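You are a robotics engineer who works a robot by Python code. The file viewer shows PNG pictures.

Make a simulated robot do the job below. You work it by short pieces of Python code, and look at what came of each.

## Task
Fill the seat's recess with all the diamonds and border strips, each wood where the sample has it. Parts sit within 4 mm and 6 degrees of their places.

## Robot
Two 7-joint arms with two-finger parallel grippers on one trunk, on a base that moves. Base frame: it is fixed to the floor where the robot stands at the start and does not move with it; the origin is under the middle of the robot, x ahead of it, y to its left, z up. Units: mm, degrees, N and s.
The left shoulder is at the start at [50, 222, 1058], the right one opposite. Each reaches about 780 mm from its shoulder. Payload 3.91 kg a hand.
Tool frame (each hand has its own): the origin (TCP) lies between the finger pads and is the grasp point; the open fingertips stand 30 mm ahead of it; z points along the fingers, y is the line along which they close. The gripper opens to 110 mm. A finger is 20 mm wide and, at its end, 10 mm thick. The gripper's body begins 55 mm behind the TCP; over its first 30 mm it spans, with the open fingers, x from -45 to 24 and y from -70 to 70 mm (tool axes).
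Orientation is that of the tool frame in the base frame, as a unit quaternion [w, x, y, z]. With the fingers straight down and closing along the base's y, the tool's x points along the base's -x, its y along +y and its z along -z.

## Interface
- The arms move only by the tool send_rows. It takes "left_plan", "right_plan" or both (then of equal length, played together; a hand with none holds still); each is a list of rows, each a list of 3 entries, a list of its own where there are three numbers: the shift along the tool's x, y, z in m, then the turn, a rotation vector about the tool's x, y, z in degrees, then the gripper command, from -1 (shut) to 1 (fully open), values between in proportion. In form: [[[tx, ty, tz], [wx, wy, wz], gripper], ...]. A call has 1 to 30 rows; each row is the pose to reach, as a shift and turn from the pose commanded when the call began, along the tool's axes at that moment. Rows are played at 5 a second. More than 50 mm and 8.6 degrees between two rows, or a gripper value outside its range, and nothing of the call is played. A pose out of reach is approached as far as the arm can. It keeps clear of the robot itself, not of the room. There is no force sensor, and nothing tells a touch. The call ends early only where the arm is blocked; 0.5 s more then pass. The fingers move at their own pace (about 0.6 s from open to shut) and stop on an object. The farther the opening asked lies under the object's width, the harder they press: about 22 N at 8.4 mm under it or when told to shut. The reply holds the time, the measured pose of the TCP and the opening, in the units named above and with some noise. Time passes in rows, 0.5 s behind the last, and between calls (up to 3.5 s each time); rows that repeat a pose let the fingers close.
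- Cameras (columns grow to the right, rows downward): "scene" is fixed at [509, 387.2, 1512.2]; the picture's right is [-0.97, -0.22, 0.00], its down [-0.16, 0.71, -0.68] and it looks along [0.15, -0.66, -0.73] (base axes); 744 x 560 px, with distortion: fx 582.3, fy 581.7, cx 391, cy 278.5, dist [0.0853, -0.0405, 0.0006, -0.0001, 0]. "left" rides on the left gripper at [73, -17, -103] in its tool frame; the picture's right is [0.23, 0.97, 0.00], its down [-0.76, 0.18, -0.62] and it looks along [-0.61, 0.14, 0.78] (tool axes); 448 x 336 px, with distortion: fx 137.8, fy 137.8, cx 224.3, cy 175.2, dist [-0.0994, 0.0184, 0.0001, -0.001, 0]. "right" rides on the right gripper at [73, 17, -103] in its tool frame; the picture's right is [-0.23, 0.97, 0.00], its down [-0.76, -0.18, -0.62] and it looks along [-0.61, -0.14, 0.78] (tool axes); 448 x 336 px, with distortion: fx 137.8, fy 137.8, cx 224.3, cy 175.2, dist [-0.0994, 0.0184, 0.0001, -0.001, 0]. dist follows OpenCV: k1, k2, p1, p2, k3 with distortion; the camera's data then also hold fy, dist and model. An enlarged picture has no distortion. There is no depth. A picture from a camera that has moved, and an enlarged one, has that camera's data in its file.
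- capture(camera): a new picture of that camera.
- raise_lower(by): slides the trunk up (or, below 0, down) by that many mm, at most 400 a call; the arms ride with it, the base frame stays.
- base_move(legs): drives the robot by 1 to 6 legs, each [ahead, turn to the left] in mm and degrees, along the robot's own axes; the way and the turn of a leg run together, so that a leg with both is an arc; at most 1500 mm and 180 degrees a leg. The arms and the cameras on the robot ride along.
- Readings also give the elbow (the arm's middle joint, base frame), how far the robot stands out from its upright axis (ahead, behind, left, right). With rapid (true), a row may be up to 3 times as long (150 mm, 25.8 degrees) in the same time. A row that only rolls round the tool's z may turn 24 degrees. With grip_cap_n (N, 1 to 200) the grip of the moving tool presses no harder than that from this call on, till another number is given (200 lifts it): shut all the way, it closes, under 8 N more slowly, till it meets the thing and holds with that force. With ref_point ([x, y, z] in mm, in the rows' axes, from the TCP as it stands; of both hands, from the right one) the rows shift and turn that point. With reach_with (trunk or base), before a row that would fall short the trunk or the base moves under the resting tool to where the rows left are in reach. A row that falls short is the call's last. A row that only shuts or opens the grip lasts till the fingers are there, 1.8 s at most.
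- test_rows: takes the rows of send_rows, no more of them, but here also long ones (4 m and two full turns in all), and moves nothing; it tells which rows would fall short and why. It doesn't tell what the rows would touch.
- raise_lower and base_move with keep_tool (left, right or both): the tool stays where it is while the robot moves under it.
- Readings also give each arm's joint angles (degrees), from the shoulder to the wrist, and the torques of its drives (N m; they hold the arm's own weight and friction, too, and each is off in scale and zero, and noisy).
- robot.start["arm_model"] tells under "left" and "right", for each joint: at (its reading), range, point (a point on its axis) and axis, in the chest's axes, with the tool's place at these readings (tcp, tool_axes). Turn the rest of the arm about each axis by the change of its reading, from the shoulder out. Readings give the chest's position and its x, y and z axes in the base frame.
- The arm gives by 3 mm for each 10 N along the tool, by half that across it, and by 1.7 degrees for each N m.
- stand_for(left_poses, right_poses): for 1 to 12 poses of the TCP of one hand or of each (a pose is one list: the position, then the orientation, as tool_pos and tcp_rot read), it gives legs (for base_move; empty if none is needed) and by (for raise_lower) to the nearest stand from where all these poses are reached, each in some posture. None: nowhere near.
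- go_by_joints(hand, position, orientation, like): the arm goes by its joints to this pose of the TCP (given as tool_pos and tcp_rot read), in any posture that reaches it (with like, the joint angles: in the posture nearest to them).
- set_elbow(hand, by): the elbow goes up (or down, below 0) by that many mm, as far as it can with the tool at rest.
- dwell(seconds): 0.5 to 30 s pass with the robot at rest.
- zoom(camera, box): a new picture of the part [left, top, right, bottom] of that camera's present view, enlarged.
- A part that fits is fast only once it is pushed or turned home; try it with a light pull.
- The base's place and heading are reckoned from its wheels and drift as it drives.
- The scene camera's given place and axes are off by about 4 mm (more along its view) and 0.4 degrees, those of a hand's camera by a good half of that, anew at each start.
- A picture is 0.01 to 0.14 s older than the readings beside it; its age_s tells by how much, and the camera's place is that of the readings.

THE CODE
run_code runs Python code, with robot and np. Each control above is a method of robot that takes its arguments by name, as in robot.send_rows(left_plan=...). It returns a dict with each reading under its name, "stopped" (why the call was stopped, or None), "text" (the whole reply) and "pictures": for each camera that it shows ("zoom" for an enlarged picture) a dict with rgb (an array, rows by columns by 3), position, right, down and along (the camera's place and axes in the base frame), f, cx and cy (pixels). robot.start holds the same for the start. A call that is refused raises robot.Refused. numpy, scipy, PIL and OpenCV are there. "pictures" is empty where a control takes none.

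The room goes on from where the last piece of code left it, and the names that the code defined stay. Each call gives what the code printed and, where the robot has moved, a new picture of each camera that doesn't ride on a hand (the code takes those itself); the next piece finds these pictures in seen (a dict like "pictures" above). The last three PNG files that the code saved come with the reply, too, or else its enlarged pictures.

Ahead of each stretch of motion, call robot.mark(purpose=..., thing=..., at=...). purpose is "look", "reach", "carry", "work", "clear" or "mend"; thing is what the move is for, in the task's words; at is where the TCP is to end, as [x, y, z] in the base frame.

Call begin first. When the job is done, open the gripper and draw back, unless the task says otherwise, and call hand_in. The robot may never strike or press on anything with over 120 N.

Request:
begin()

```text
The code runs in /workdir/runs/start0.
time_s: 0.0
left_tool_pos: [400.2, -59.1, 1036.6]
left_tcp_rot: [0.0, -0.002, 1.0, 0.001]
left_finger_gap: 109.9
left_joint angles: [97.2, -1.6, -65.5, 78.4, 92.5, -115.2, 82.1]
left_joint torques: [11.63, 1.16, 5.3, -1.09, 0.22, -0.07, 0.04]
left_elbow: [344.0, 198.5, 1104.5]
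right_tool_pos: [309.4, -348.1, 988.5]
right_tcp_rot: [0.0, 0.0, 1.0, 0.0]
right_finger_gap: 110.0
right_joint angles: [0.1, 106.7, 17.1, 123.5, -66.6, 94.4, -143.1]
right_joint torques: [5.25, 9.02, 4.64, -2.8, 0.08, 0.01, 0.01]
right_elbow: [69.3, -505.0, 1147.8]
trunk travel left (down, up): [-300.0, 182.0]
robot x, y, heading: [1.2, -1.6, 0.2]
stands out: [444.0, 293.0, 293.0, 577.0]
chest position: [0.4, 0.2, 1057.8]
chest axes: [[1.0, 0.0, 0.0], [0.0, 1.0, 0.0], [0.0, 0.0, 1.0]]
at 0 s; pictures: scene
```

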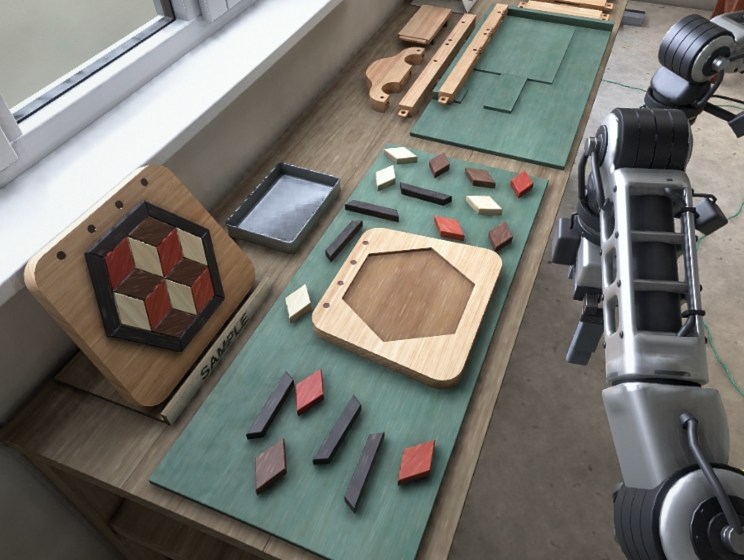

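```python
import json
print({k:(v if k not in('pictures','arm_model') else None) for k,v in robot.start.items()})
print(robot.start['arm_model'])
p=robot.start['pictures']['scene']
print({k:v for k,v in p.items() if k!='rgb'})
z1=robot.zoom(camera='scene',box=[20,150,290,430])
z2=robot.zoom(camera='scene',box=[290,130,560,330])
z3=robot.zoom(camera='scene',box=[220,340,480,530])
for z in (z1,z2,z3):
    print({k:v for k,v in z['pictures']['zoom'].items() if k!='rgb'}, z['pictures']['zoom']['rgb'].shape)
```

```text
{'stopped': None, 'text': 'time_s: 0.0\nleft_tool_pos: [400.2, -59.1, 1036.6]\nleft_tcp_rot: [0.0, -0.002, 1.0, 0.001]\nleft_finger_gap: 109.9\nleft_joint angles: [97.2, -1.6, -65.5, 78.4, 92.5, -115.2, 82.1]\nleft_joint torques: [11.63, 1.16, 5.3, -1.09, 0.22, -0.07, 0.04]\nleft_elbow: [344.0, 198.5, 1104.5]\nright_tool_pos: [309.4, -348.1, 988.5]\nright_tcp_rot: [0.0, 0.0, 1.0, 0.0]\nright_finger_gap: 110.0\nright_joint angles: [0.1, 106.7, 17.1, 123.5, -66.6, 94.4, -143.1]\nright_joint torques: [5.25, 9.02, 4.64, -2.8, 0.08, 0.01, 0.01]\nright_elbow: [69.3, -505.0, 1147.8]\ntrunk travel left (down, up): [-300.0, 182.0]\nrobot x, y, heading: [1.2, -1.6, 0.2]\nstands out: [444.0, 293.0, 293.0, 577.0]\nchest position: [0.4, 0.2, 1057.8]\nchest axes: [[1.0, 0.0, 0.0], [0.0, 1.0, 0.0], [0.0, 0.0, 1.0]]', 'time_s': 0.0, 'left_tool_pos': [400.2, -59.1, 1036.6], 'left_tcp_rot': [0.0, -0.002, 1.0, 0.001], 'left_finger_gap': 109.9, 'left_joint angles': [97.2, -1.6, -65.5, 78.4, 92.5, -115.2, 82.1], 'left_joint torques': [11.63, 1.16, 5.3, -1.09, 0.22, -0.07, 0.04], 'left_elbow': [344.0, 198.5, 1104.5], 'right_tool_pos': [309.4, -348.1, 988.5], 'right_tcp_rot': [0.0, 0.0, 1.0, 0.0], 'right_finger_gap': 110.0, 'right_joint angles': [0.1, 106.7, 17.1, 123.5, -66.6, 94.4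, -143.1], 'right_joint torques': [5.25, 9.02, 4.64, -2.8, 0.08, 0.01, 0.01], 'right_elbow': [69.3, -505.0, 1147.8], 'trunk travel left (down, up)': [-300.0, 182.0], 'robot x, y, heading': [1.2, -1.6, 0.2], 'stands out': [444.0, 293.0, 293.0, 577.0], 'chest position': [0.4, 0.2, 1057.8], 'chest axes': [[1.0, 0.0, 0.0], [0.0, 1.0, 0.0], [0.0, 0.0, 1.0]], 'pictures': None, 'arm_model': None}
{'left': {'at': [97.17, -1.56, -65.5, 78.38, 92.54, -115.17, 82.14], 'range': [[-66.0, 170.0], [-23.0, 147.0], [-147.0, 147.0], [2.0, 144.0], [-164.0, 164.0], [-115.0, 115.0], [-172.0, 172.0]], 'point': [[50.0, 157.8, 0.0], [50.0, 222.2, 0.0], [138.5, 219.8, 11.1], [343.6, 195.9, 45.3], [374.9, 116.4, 85.3], [399.4, -59.1, 168.5], [399.3, -59.1, 113.5]], 'axis': [[0.0, -1.0, 0.0], [-0.1248, 0.0, 0.9922], [-0.9918, 0.0273, -0.1248], [0.1024, -0.4146, -0.9042], [-0.1249, 0.8965, -0.4251], [-0.9904, -0.1379, 0.0002], [0.0002, -0.0001, 1.0]], 'slides': [False, False, False, False, False, False, False], 'tcp': [399.3, -59.1, -21.5], 'tool_axes': [[-1.0, -0.0013, 0.0002], [-0.0013, 1.0, 0.0001], [-0.0002, 0.0001, -1.0]]}, 'right': {'at': [0.1, 106.72, 17.05, 123.51, -66.61, 94.4, -143.08], 'range': [[-66.0, 170.0], [-23.0, 147.0], [-147.0, 147.0], [2.0, 144.0], [-164.0, 164.0], [-115.0, 115.0], [-172.0, 172.0]], 'point': [[50.0, -157.8, 0.0], [50.0, -222.2, 0.0], [50.0, -307.7, 25.7], [69.0, -505.6, 91.3], [153.0, -465.4, 106.3], [309.1, -348.1, 121.3], [309.1, -348.1, 66.3]], 'axis': [[0.0, -1.0, 0.0], [-1.0, 0.0, -0.0017], [-0.0005, -0.9577, 0.2877], [-0.2948, 0.2751, 0.9151], [0.797, 0.599, 0.0767], [-0.6008, 0.7994, 0.0], [0.0, 0.0, -1.0]], 'slides': [False, False, False, False, False, False, False], 'tcp': [309.1, -348.1, -68.7], 'tool_axes': [[-1.0, -0.0001, 0.0], [-0.0001, 1.0, 0.0],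 [0.0, 0.0, -1.0]]}}
{'position': array([ 509. ,  387.2, 1512.2]), 'right': array([-0.9744, -0.2247,  0.    ]), 'down': array([-0.1648,  0.7144, -0.6801]), 'along': array([ 0.1528, -0.6627, -0.7331]), 'f': 582.3, 'cx': 391.0, 'cy': 278.5, 'fy': 581.7, 'dist': array([ 0.0853, -0.0405,  0.0006, -0.0001,  0.    ]), 'model': 'radial', 'age_s': 0.04}
{'position': array([ 509. ,  387.2, 1512.2]), 'right': array([-0.9744, -0.2247,  0.    ]), 'down': array([-0.1648,  0.7144, -0.6801]), 'along': array([ 0.1528, -0.6627, -0.7331]), 'f': 1181.2, 'cx': 770.8, 'cy': 259.3, 'age_s': 0.04} (564, 744, 3)
{'position': array([ 509. ,  387.2, 1512.2]), 'right': array([-0.9744, -0.2247,  0.    ]), 'down': array([-0.1648,  0.7144, -0.6801]), 'along': array([ 0.1528, -0.6627, -0.7331]), 'f': 1613.5, 'cx': 278.8, 'cy': 415.7, 'age_s': 0.04} (564, 744, 3)
{'position': array([ 509. ,  387.2, 1512.2]), 'right': array([-0.9744, -0.2247,  0.    ]), 'down': array([-0.1648,  0.7144, -0.6801]), 'along': array([ 0.1528, -0.6627, -0.7331]), 'f': 1676.9, 'cx': 488.4, 'cy': -162.8, 'age_s': 0.04} (564, 744, 3)
at 0 s; pictures: 002_zoom.png, 003_zoom.png, 004_zoom.png
```

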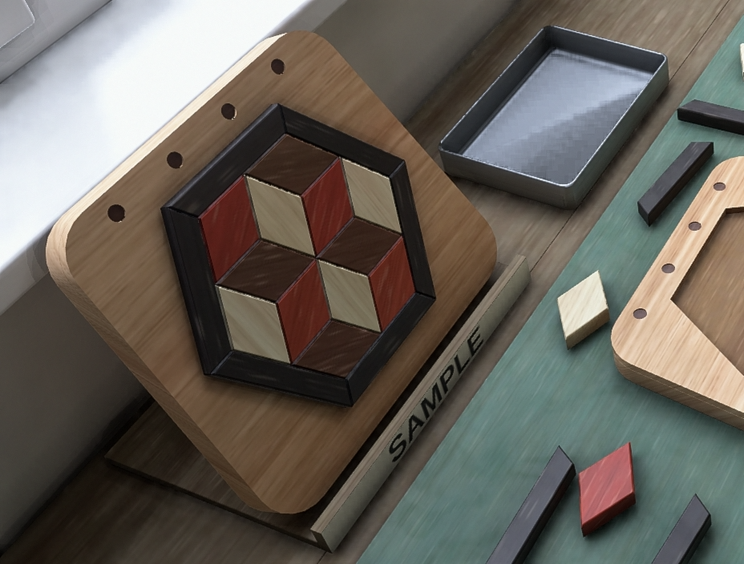

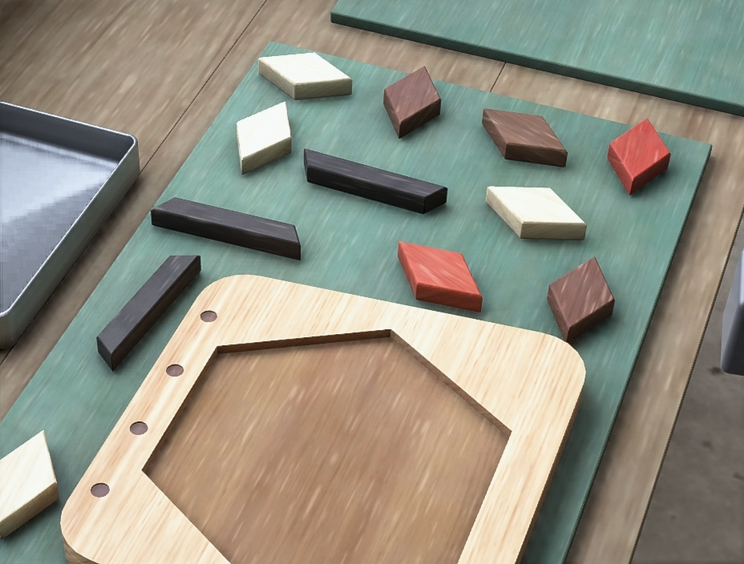

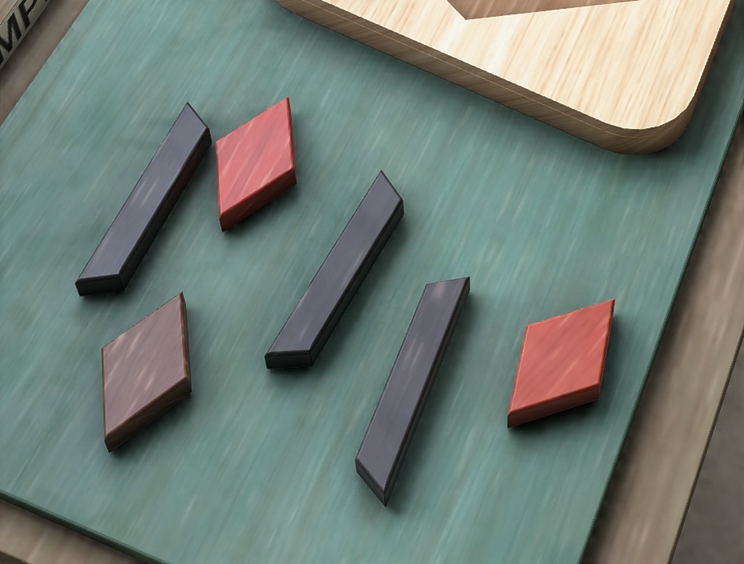

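```python
from PIL import Image
import cv2
L0=robot.capture(camera='left')['pictures']['left']
R0=robot.capture(camera='right')['pictures']['right']
S0=robot.capture(camera='scene')['pictures']['scene']
def save(name,rgb,k=1):
    im=Image.fromarray(np.asarray(rgb).astype(np.uint8))
    if k!=1: im=im.resize((int(im.width*k),int(im.height*k)),Image.LANCZOS)
    im.save(name)
save('L0.png',L0['rgb'],2.5);save('R0.png',R0['rgb'],2.5);save('S0.png',S0['rgb'],2)
for p in (L0,R0): print({k:v for k,v in p.items() if k!='rgb'})
```

```text
{'position': array([ 327.7,  -75.9, 1139.5]), 'right': array([-2.282e-01,  9.737e-01, -1.000e-04]), 'down': array([0.7608, 0.1784, 0.6239]), 'along': array([ 0.6074,  0.1424, -0.7815]), 'f': 137.8, 'cx': 224.3, 'cy': 175.2, 'fy': 137.8, 'dist': array([-0.0994,  0.0184,  0.0001, -0.001 ,  0.    ]), 'model': 'radial', 'age_s': 0.02}
{'position': array([ 236. , -329.5, 1091.9]), 'right': array([ 2.269e-01,  9.739e-01, -9.000e-04]), 'down': array([ 0.7612, -0.1767,  0.624 ]), 'along': array([ 0.6075, -0.1424, -0.7814]), 'f': 137.8, 'cx': 224.3, 'cy': 175.2, 'fy': 137.8, 'dist': array([-0.0994,  0.0184,  0.0001, -0.001 ,  0.    ]), 'model': 'radial', 'age_s': 0.035}
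at 0 s; pictures: L0.png, R0.png, S0.png
```

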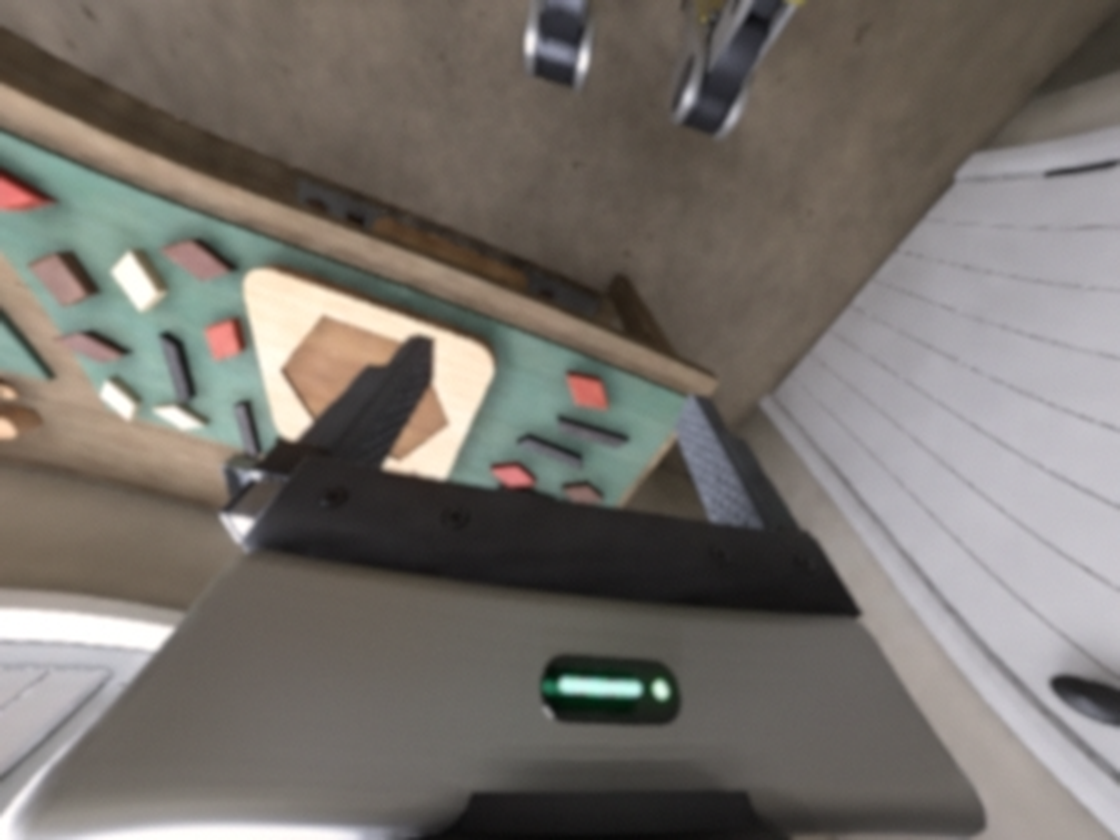

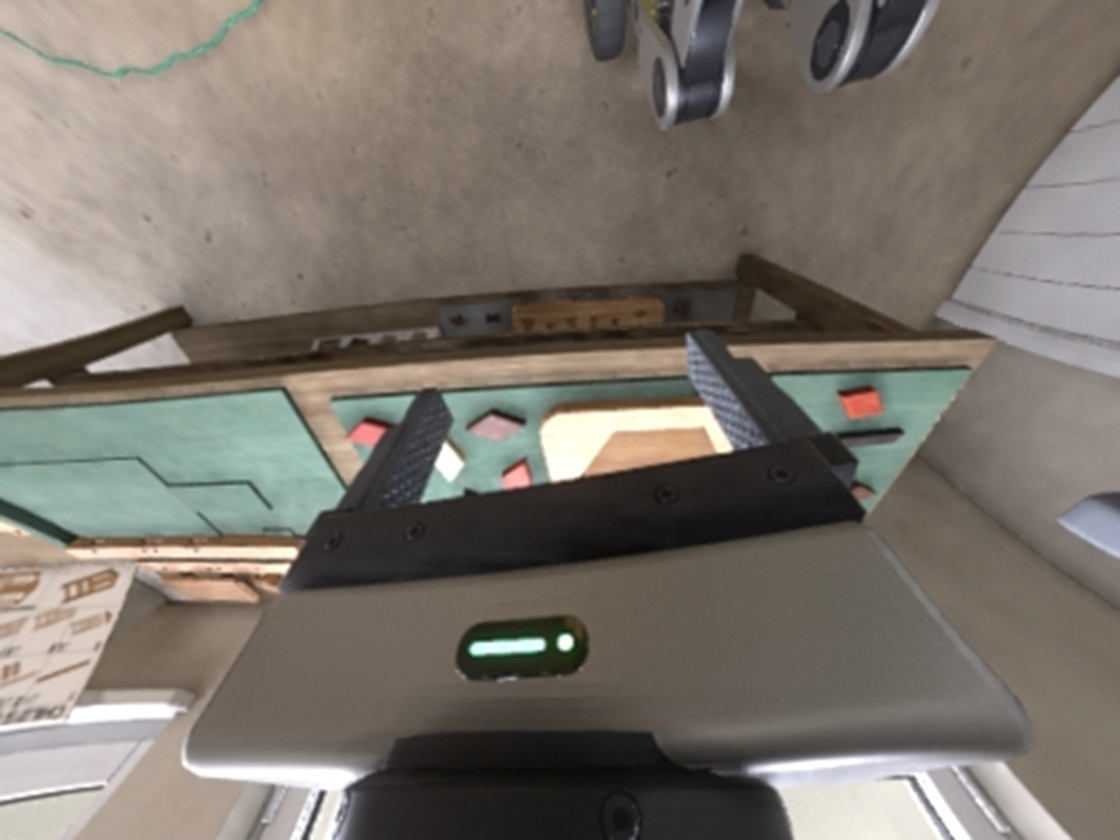

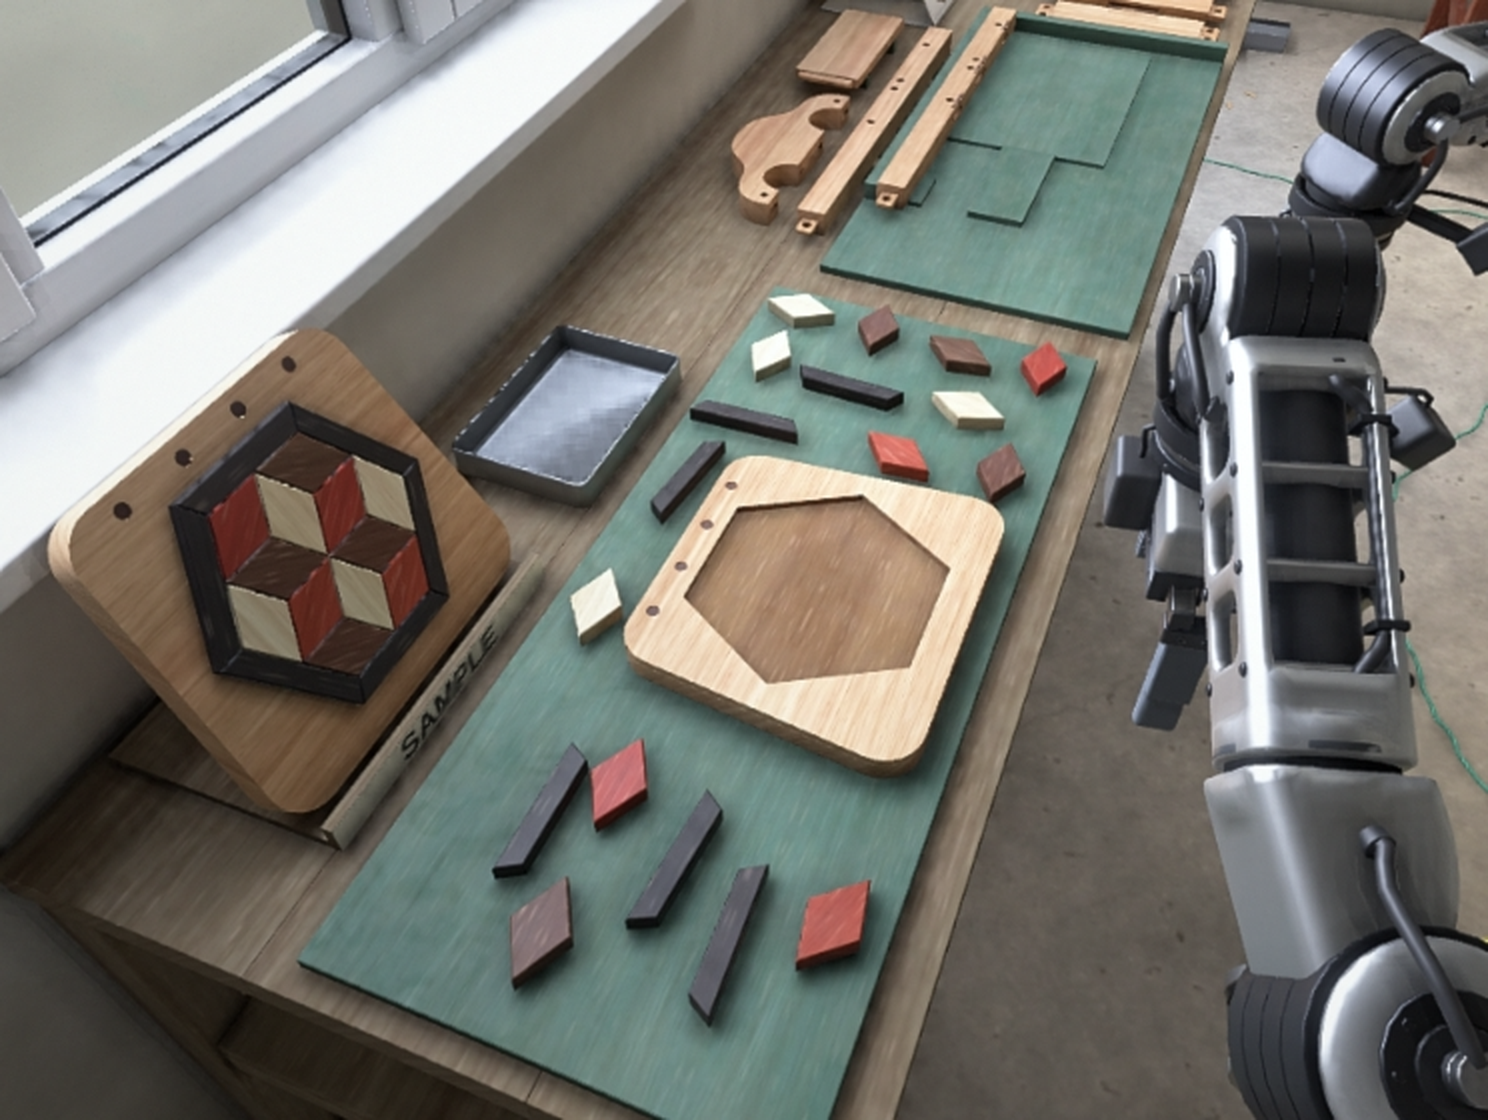

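```python
def zoom(cam,box):
    return robot.zoom(camera=cam,box=[float(b) for b in box])['pictures']['zoom']
def info(p): return {k:v for k,v in p.items() if k!='rgb'}
ZL1=zoom('left',[0,60,130,190]); ZL2=zoom('left',[90,95,210,195]); ZL3=zoom('left',[185,130,295,210])
for z in (ZL1,ZL2,ZL3): print(info(z), z['rgb'].shape)
save('a.png',ZL1['rgb'],2);save('b.png',ZL2['rgb'],2);save('c.png',ZL3['rgb'],2)
```

```text
{'position': array([ 327.7,  -75.9, 1139.5]), 'right': array([-2.282e-01,  9.737e-01, -1.000e-04]), 'down': array([0.7608, 0.1784, 0.6239]), 'along': array([ 0.6074,  0.1424, -0.7815]), 'f': 306.7, 'cx': 609.3, 'cy': 295.3, 'age_s': 0.02} (333, 448, 3)
{'position': array([ 327.7,  -75.9, 1139.5]), 'right': array([-2.282e-01,  9.737e-01, -1.000e-04]), 'down': array([0.7608, 0.1784, 0.6239]), 'along': array([ 0.6074,  0.1424, -0.7815]), 'f': 409.6, 'cx': 469.3, 'cy': 268.1, 'age_s': 0.02} (333, 448, 3)
{'position': array([ 327.7,  -75.9, 1139.5]), 'right': array([-2.282e-01,  9.737e-01, -1.000e-04]), 'down': array([0.7608, 0.1784, 0.6239]), 'along': array([ 0.6074,  0.1424, -0.7815]), 'f': 543.8, 'cx': 157.7, 'cy': 188.1, 'age_s': 0.02} (333, 448, 3)
at 0 s; pictures: a.png, b.png, c.png
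```

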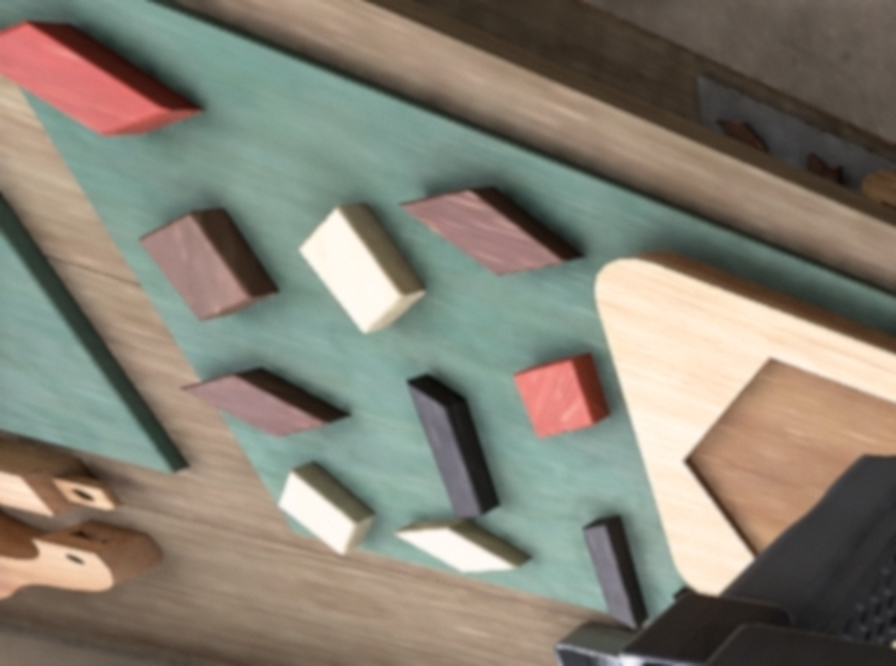

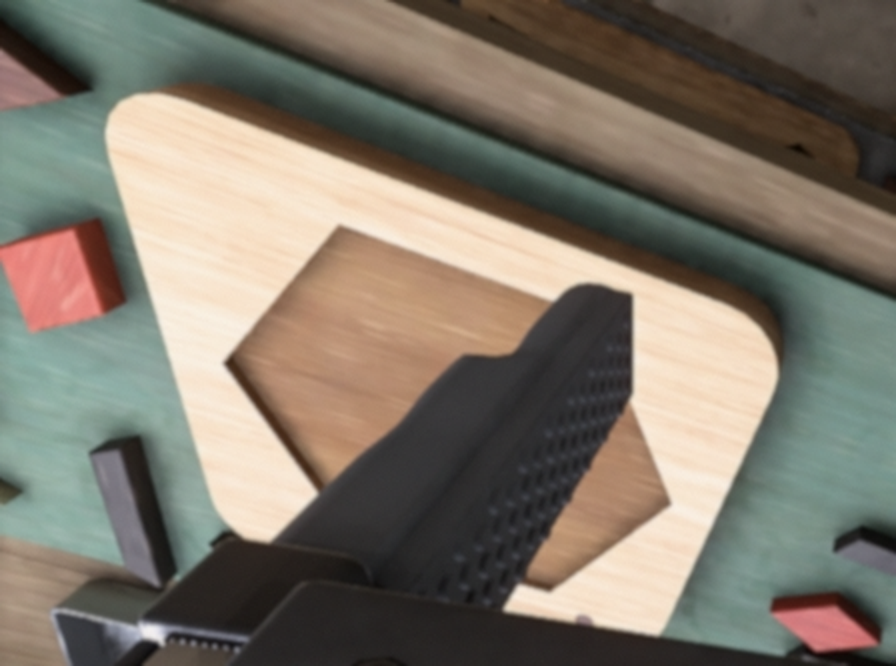

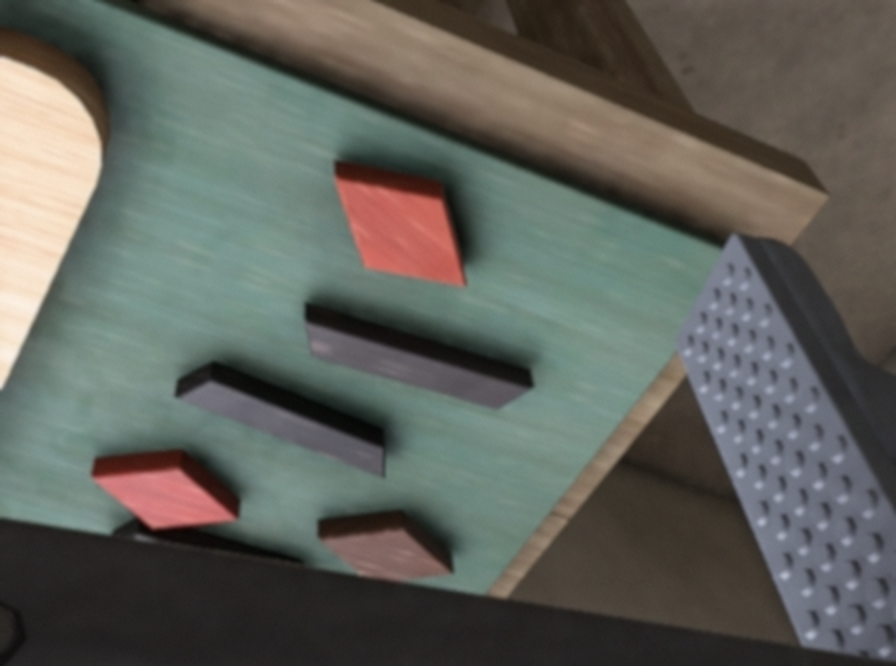

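```python
def ray(p,u,v):
    if 'dist' in p and p.get('dist') is not None:
        K=np.array([[p['f'],0,p['cx']],[0,p.get('fy',p['f']),p['cy']],[0,0,1]])
        x,y=cv2.undistortPoints(np.array([[[u,v]]],float),K,np.array(p['dist'],float))[0,0]
    else:
        x,y=(u-p['cx'])/p['f'],(v-p['cy'])/p['f']
    d=x*np.array(p['right'])+y*np.array(p['down'])+np.array(p['along'])
    return np.array(p['position'],float),d/np.linalg.norm(d)
def onz(p,u,v,z):
    o,d=ray(p,u,v); return o+d*(z-o[2])/d[2]
def proj(p,X):
    X=np.atleast_2d(X)-p['position']
    x=X@p['right']/(X@p['along']); y=X@p['down']/(X@p['along'])
    if 'dist' in p:
        k1,k2,p1,p2,k3=p['dist']; r2=x*x+y*y; s=1+k1*r2+k2*r2*r2+k3*r2**3
        x,y=x*s+2*p1*x*y+p2*(r2+2*x*x), y*s+p1*(r2+2*y*y)+2*p2*x*y
    return np.stack([p['f']*x+p['cx'],p.get('fy',p['f'])*y+p['cy']],1)
def tri(*rays):
    A=np.zeros((3,3));b=np.zeros(3)
    for o,d in rays:
        M=np.eye(3)-np.outer(d,d);A+=M;b+=M@o
    X=np.linalg.solve(A,b)
    return X,[round(float(np.linalg.norm(np.cross(X-o,d))),2) for o,d in rays]
np.set_printoptions(precision=2,suppress=True,linewidth=160)
Z1,Z2,Z3=[z['pictures']['zoom'] for z in (z1,z2,z3)]
h=lambda u:(u+0.5)/2-0.5
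for n,(ps,a),(pl,b) in [('near-y',(Z2,(511,433)),(ZL2,(341,225))),('-y',(Z2,(389,329)),(ZL2,(224,362))),('far+y',(Z2,(142,470)),(ZL2,(548,591))),('+y',(Z3,(465,19)),(ZL2,(671,503))),
   ('red tipA',(Z3,(613,300)),(ZL3,(335,177))),('red tipB',(Z3,(508,416)),(ZL3,(466,286))),('red side',(Z3,(528,325)),(ZL3,(366,268))),
   ('cream',(Z2,(488,186)),(ZL1,(300,251))),('red2',(Z2,(398,241)),(ZL1,(540,437)))]:
    print(n,tri(ray(ps,*a),ray(pl,h(b[0]),h(b[1]))))
```

```text
near-y (array([ 519.41, -327.87,  739.38]), [1.96, 1.96])
-y (array([ 614.22, -408.35,  735.45]), [2.43, 2.43])
far+y (array([ 743.36, -244.86,  739.41]), [1.1, 1.1])
+y (array([ 650.07, -167.53,  741.32]), [1.37, 1.37])
red tipA (array([537.79, -19.14, 735.1 ]), [0.87, 0.87])
red tipB (array([576.67,  51.09, 734.94]), [0.26, 0.26])
red side (array([576.64,   4.56, 737.17]), [0.64, 0.64])
cream (array([ 580.77, -754.39,  598.  ]), [0.9, 0.9])
red2 (array([ 626.57, -515.1 ,  722.59]), [2.44, 2.44])
at 0 s; pictures: none, as the robot has not moved
```

```python
def mosaic_boxes(x0,y0,x1,y1,w=124,h=93,ov=0.85):
    xs=np.arange(x0,x1-w*0.3,w*ov); ys=np.arange(y0,y1-h*0.3,h*ov)
    return [[x,y,x+w,y+h] for y in ys for x in xs]
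boxes=mosaic_boxes(225,135,560,530)
print(len(boxes))
TILES=[zoom('scene',b) for b in boxes]
def topview(tiles,z,x0,x1,y0,y1,s=2.0):
    # picture: up = +x, left = +y
    xs=np.arange(x1,x0,-1/s); ys=np.arange(y1,y0,-1/s)
    X,Y=np.meshgrid(xs,ys,indexing='ij')
    P=np.stack([X.ravel(),Y.ravel(),np.full(X.size,z)],1)
    out=np.zeros(X.shape+(3,),np.float32); best=np.zeros(X.shape)
    for t in tiles:
        uv=proj(t,P).reshape(X.shape+(2,)).astype(np.float32)
        H,W=t['rgb'].shape[:2]
        m=np.minimum(np.minimum(uv[...,0],W-1-uv[...,0]),np.minimum(uv[...,1],H-1-uv[...,1]))
        im=cv2.remap(np.asarray(t['rgb']),uv[...,0],uv[...,1],cv2.INTER_LINEAR)
        k=m>best; out[k]=im[k]; best[k]=m[k]
    return out.astype(np.uint8)
T=topview(TILES,733,460,880,-700,150,s=1.8)
save('top.png',T)
print(TILES[0]['f'],TILES[0]['rgb'].shape)
```

```text
15
3521.3 (564, 744, 3)
at 0 s; pictures: top.png
```

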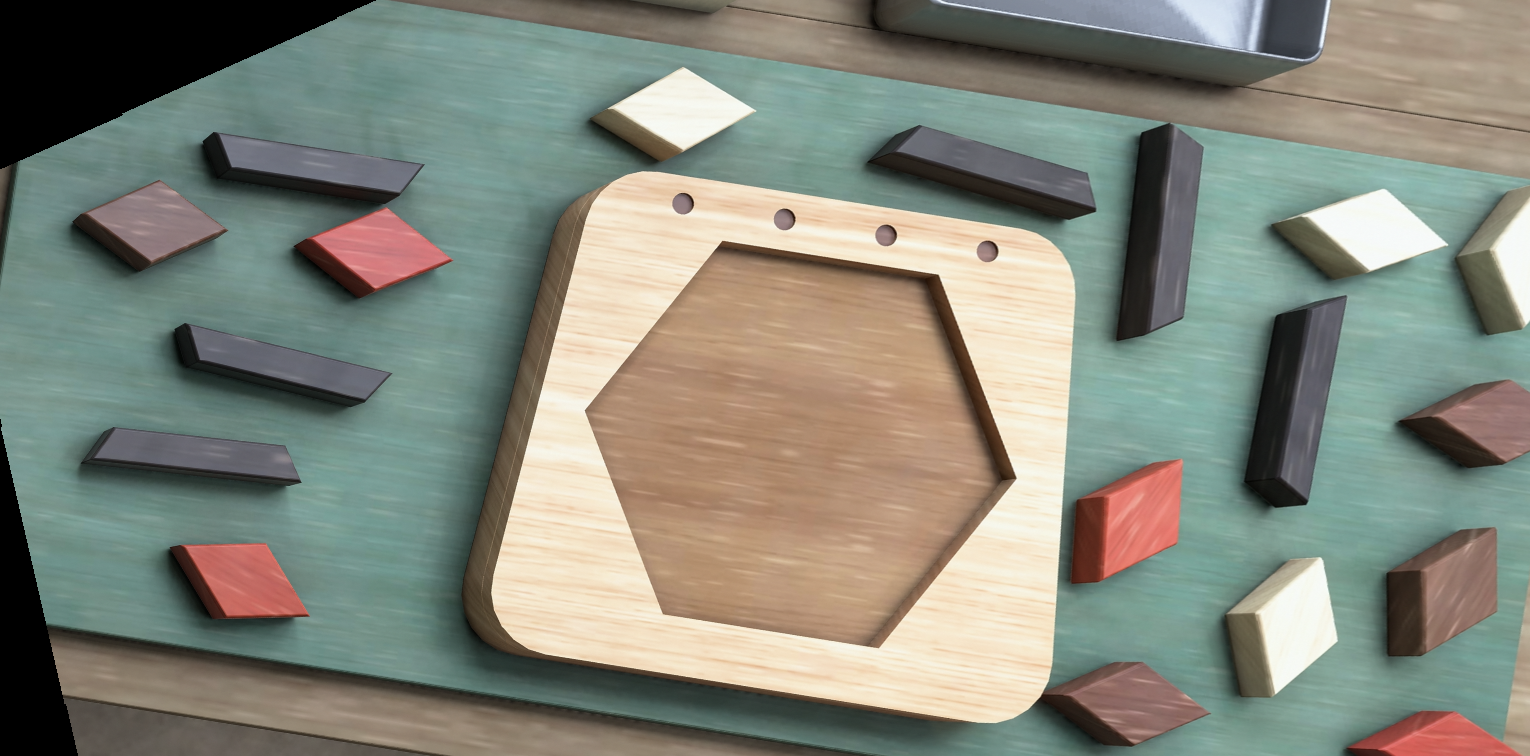

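```python
X0,X1,Y0,Y1=420,880,-800,150
T=topview(TILES,733,X0,X1,Y0,Y1,s=2)
save('topL.png',T[:,:950]);save('topR.png',T[:,950:])
ZS=[zoom('scene',b) for b in ([70,190,240,360],)]
save('sample.png',ZS[0]['rgb'],1.6)
```

```text
at 0 s; pictures: topL.png, topR.png, sample.png
```

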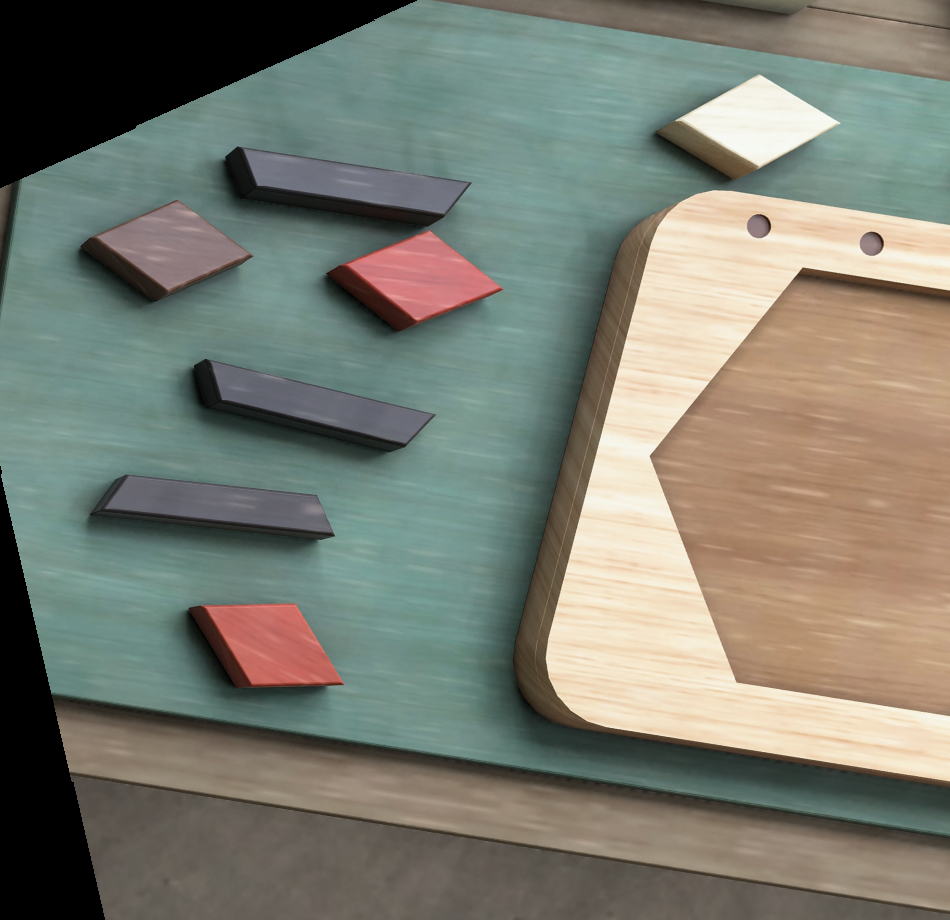

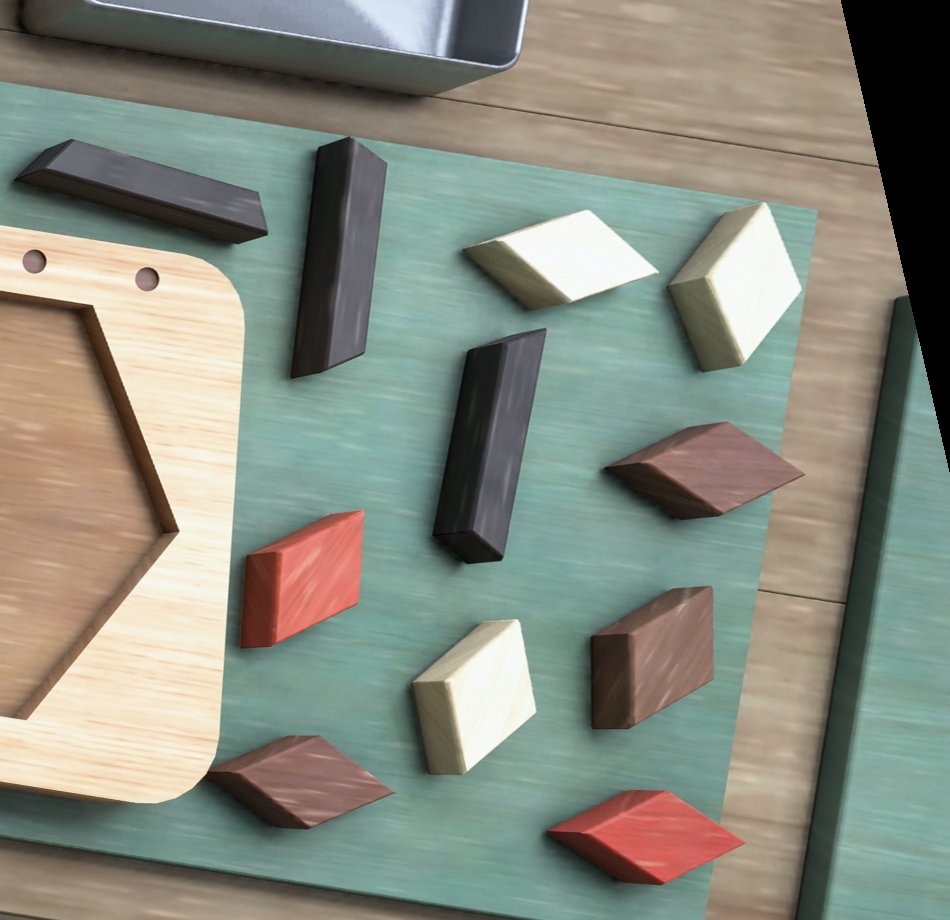

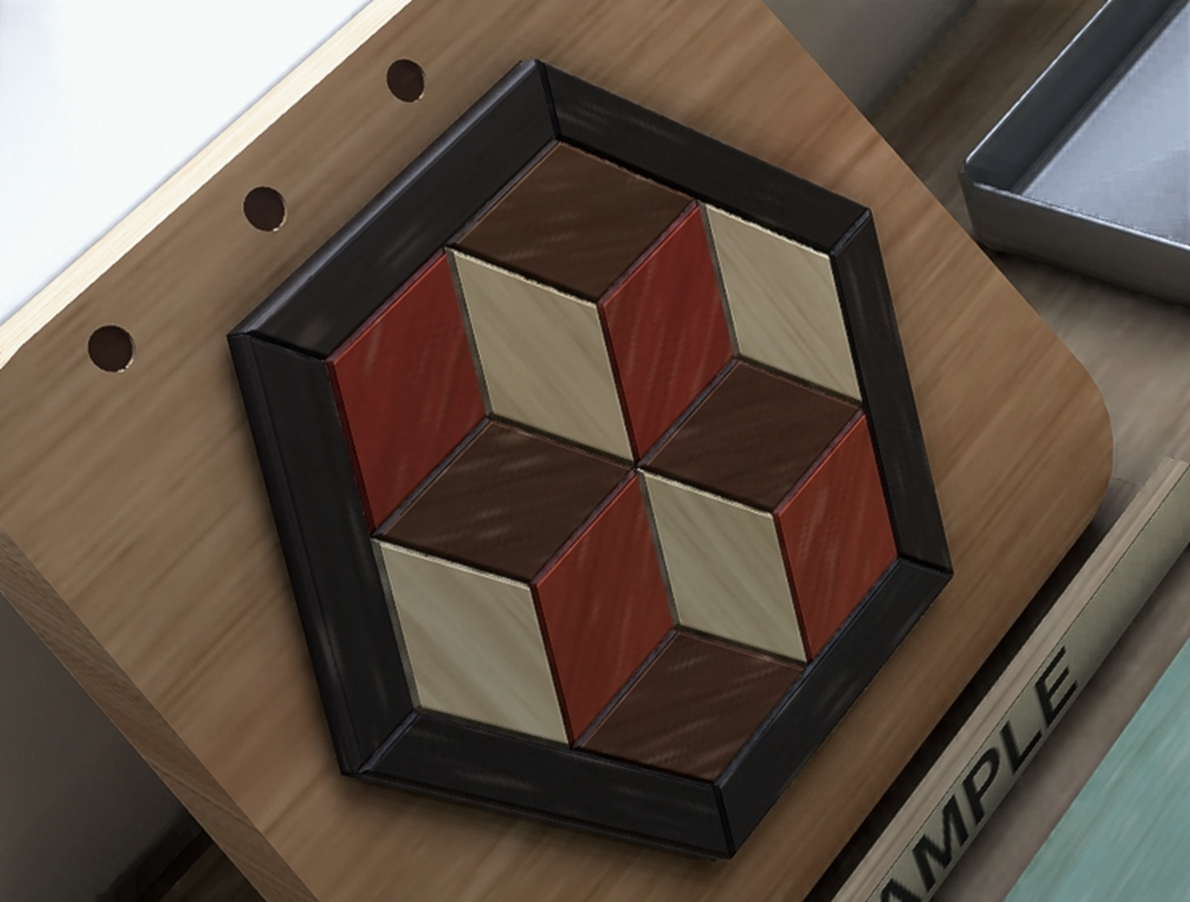

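```python
hh=np.sqrt(3)/2
src=np.array([(330,360),(558,140),(833,255),(898,558),(718,785),(415,710)],float)/1.6
dst=np.array([(-1,2*hh),(1,2*hh),(2,0),(1,-2*hh),(-1,-2*hh),(-2,0)])*[110,-110]+[350,350]
Hm,_=cv2.findHomography(src,dst)
save('samp_rect.png',cv2.warpPerspective(ZS[0]['rgb'],Hm,(700,700)))
za=zoom('scene',[425,180,535,262]); zb=zoom('scene',[235,400,355,500])
save('a.png',za['rgb'],1.8);save('b.png',zb['rgb'],1.8)
```

```text
at 0 s; pictures: samp_rect.png, a.png, b.png
```

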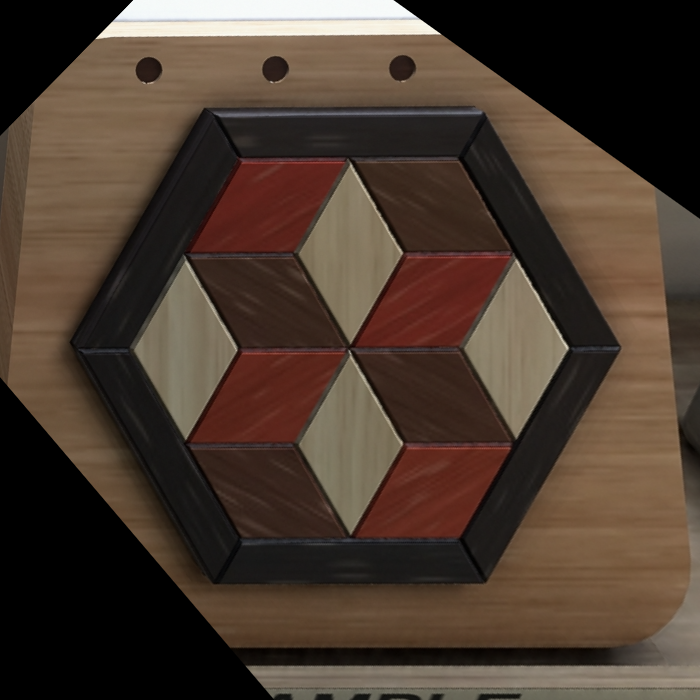

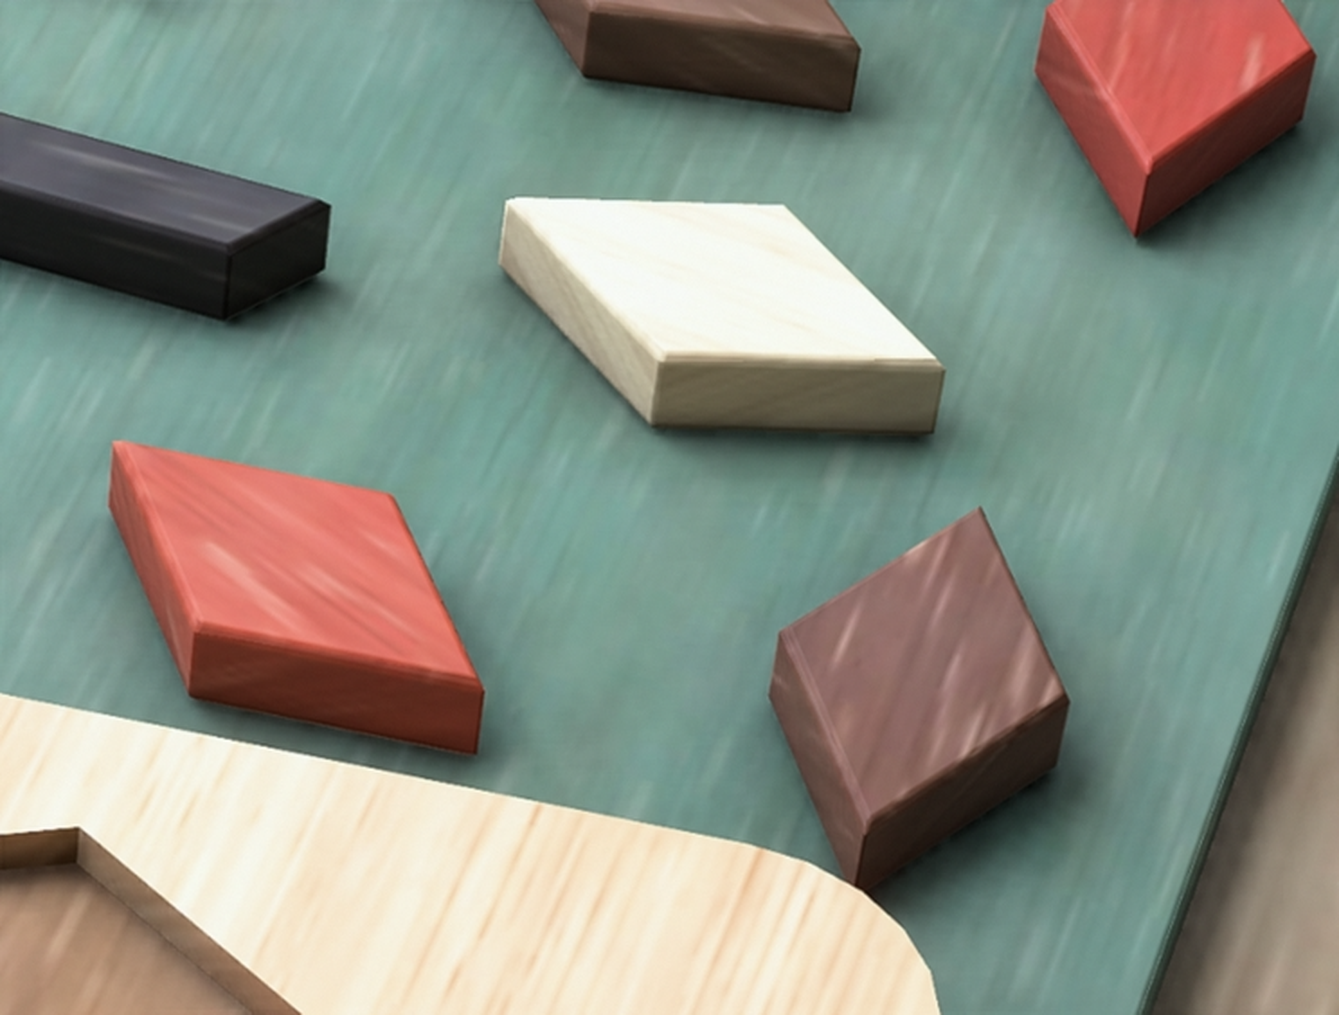

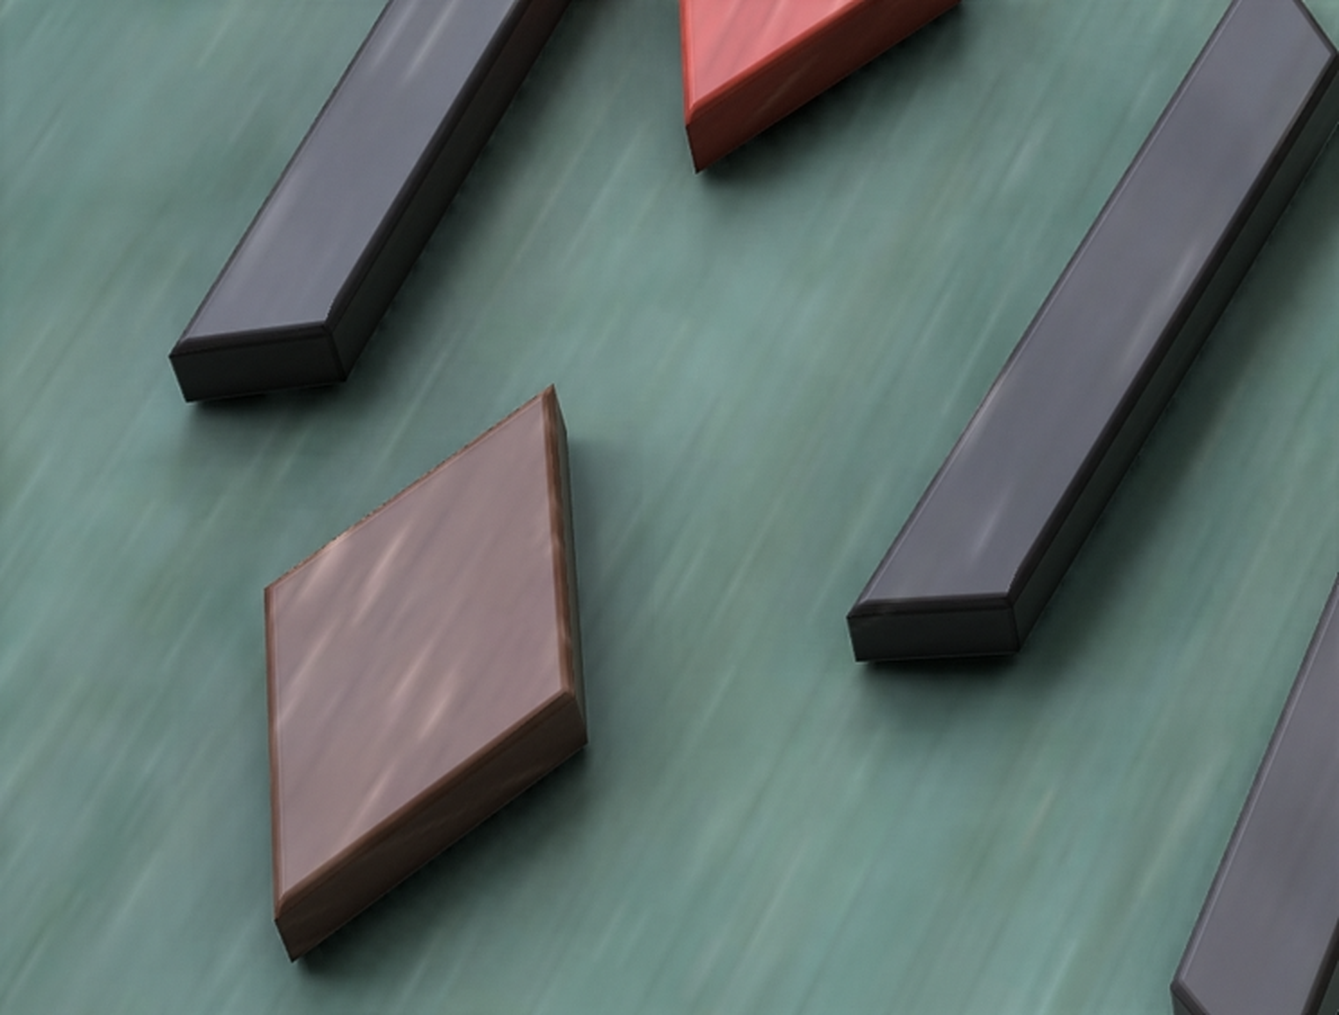

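```python
from scipy.optimize import least_squares
from scipy.spatial import ConvexHull
from scipy.ndimage import map_coordinates, gaussian_filter
from scipy.spatial.transform import Rotation as Rot
def R2(t): t=np.radians(t); return np.array([[np.cos(t),-np.sin(t)],[np.sin(t),np.cos(t)]])
def px2xy(c,r,off=0): return np.array([X1-r/2, Y1-(c+off)/2])
# top corners read from the top views (col,row)
dia={'brownA':([(95,238),(178,201),(250,256),(163,291)],0),'redA':([(345,266),(430,232),(502,289),(415,322)],0),'redB':([(203,607),(297,604),(343,684),(249,686)],0),
 'creamA':([(678,121),(760,75),(839,122),(759,168)],0),'creamB':([(498,240),(589,210),(658,272),(568,302)],950),'creamC':([(765,203),(801,288),(742,365),(706,280)],950),
 'brownB':([(643,463),(727,422),(804,474),(721,515)],950),'redC':([(363,511),(358,604),(276,645),(279,552)],950),'creamD':([(518,620),(535,711),(464,772),(447,681)],950),
 'brownC':([(711,587),(713,679),(634,726),(631,634)],950),'brownD':([(235,772),(320,736),(395,792),(309,828)],950),'redD':([(583,829),(666,791),(745,843),(662,883)],950)}
# strips: long side two corners first, then short side
strp={'s1':([(242,148),(470,183),(444,216),(257,186)],0),'s2':([(208,360),(435,415),(406,445),(220,399)],0),'s3':([(103,511),(334,535),(317,495),(128,476)],0),
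 's4':([(44,169),(268,234),(258,192),(73,140)],950),'s5':([(351,137),(327,368),(364,352),(386,162)],950),'s6':([(546,329),(502,559),(472,531),(505,343)],950)}
PC={}
for n,(c,off) in dia.items():
    q=np.array([px2xy(*k,off) for k in c]); d=q[2]-q[0]
    PC[n]=dict(kind='d',pose=np.r_[q.mean(0),np.degrees(np.arctan2(d[1],d[0]))])
    print(n,PC[n]['pose'],np.linalg.norm(d).round(1),np.linalg.norm(q[1]-q[3]).round(1))
for n,(c,off) in strp.items():
    q=np.array([px2xy(*k,off) for k in c]); nrm=(q[0]+q[1]-q[2]-q[3])/2; d=q[1]-q[0]; e=np.array([-d[1],d[0]]); e*=np.sign(e@nrm)
    PC[n]=dict(kind='s',pose=np.r_[q.mean(0),np.degrees(np.arctan2(e[1],e[0]))])
    print(n,PC[n]['pose'],np.linalg.norm(d).round(1),np.linalg.norm(q[2]-q[3]).round(1),np.linalg.norm(nrm).round(1))
# piece frames: diamond x = long diagonal; strip x = outward normal (towards the long side)
def poly(kind,D,inset=0):
    if kind=='d':
        a=D['a']-2*inset/hh
        return np.array([(a*hh,0),(0,a/2),(-a*hh,0),(0,-a/2)])
    w=D['w']/2-inset; m=D['m']/2-inset/hh; k=np.tan(np.radians(30))
    return np.array([(w,-m-w*k),(w,m+w*k),(-w,m-w*k),(-w,-m+w*k)])
def verts(kind,pose,D,ztop):
    out=[]
    for ins,z in ((D['c'],ztop),(0,ztop-D['c']),(0,ztop-D['t'])):
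        q=poly(kind,D,ins)@R2(pose[2]).T+pose[:2]
        out.append(np.c_[q,np.full(4,z)])
    return np.vstack(out)
# one centred, full enlargement per piece
def zoom_at(cam,ref,X,w=124):
    u,v=proj(ref,X)[0]; h_=w*0.75
    return zoom(cam,[u-w/2,v-h_/2,u+w/2,v+h_/2])
for n,p in PC.items(): p['S']=zoom_at('scene',S0,np.r_[p['pose'][:2],727])
```

```text
brownA [756.75  64.25 -96.62] 78.0 45.6
redA [741.38 -61.5  -98.33] 79.3 45.6
redB [ 557.38   13.5  -118.81] 79.9 47.5
creamA [ 819.25 -229.5   -90.36] 80.5 46.5
creamB [ 752.   -614.12 -101.31] 81.6 47.2
creamC [ 738.   -701.75  171.92] 81.8 47.7
brownB [ 645.75 -686.88  -93.91] 80.7 46.6
redC [ 591.   -484.5   147.01] 79.9 47.3
creamD [ 532.   -570.5   160.44] 80.7 46.5
brownC [ 551.75 -661.12  151.02] 79.5 46.8
brownD [ 489.   -482.38  -97.13] 80.6 46.3
redD [ 461.75 -657.    -94.94] 81.3 46.0
s1 [788.38 -26.62  -8.73] 115.3 94.7 18.0
s2 [677.62  -8.62 -13.62] 116.8 95.8 17.8
s3 [627.88  39.75 174.07] 116.1 95.0 18.9
s4 [ 788.12 -405.38  163.82] 116.6 96.1 18.4
s5 [ 752.62 -503.5    84.07] 116.1 95.6 18.1
s6 [ 659.75 -578.12 -100.83] 117.1 95.4 18.1
at 0 s; pictures: 044_zoom.png, 045_zoom.png, 046_zoom.png
```

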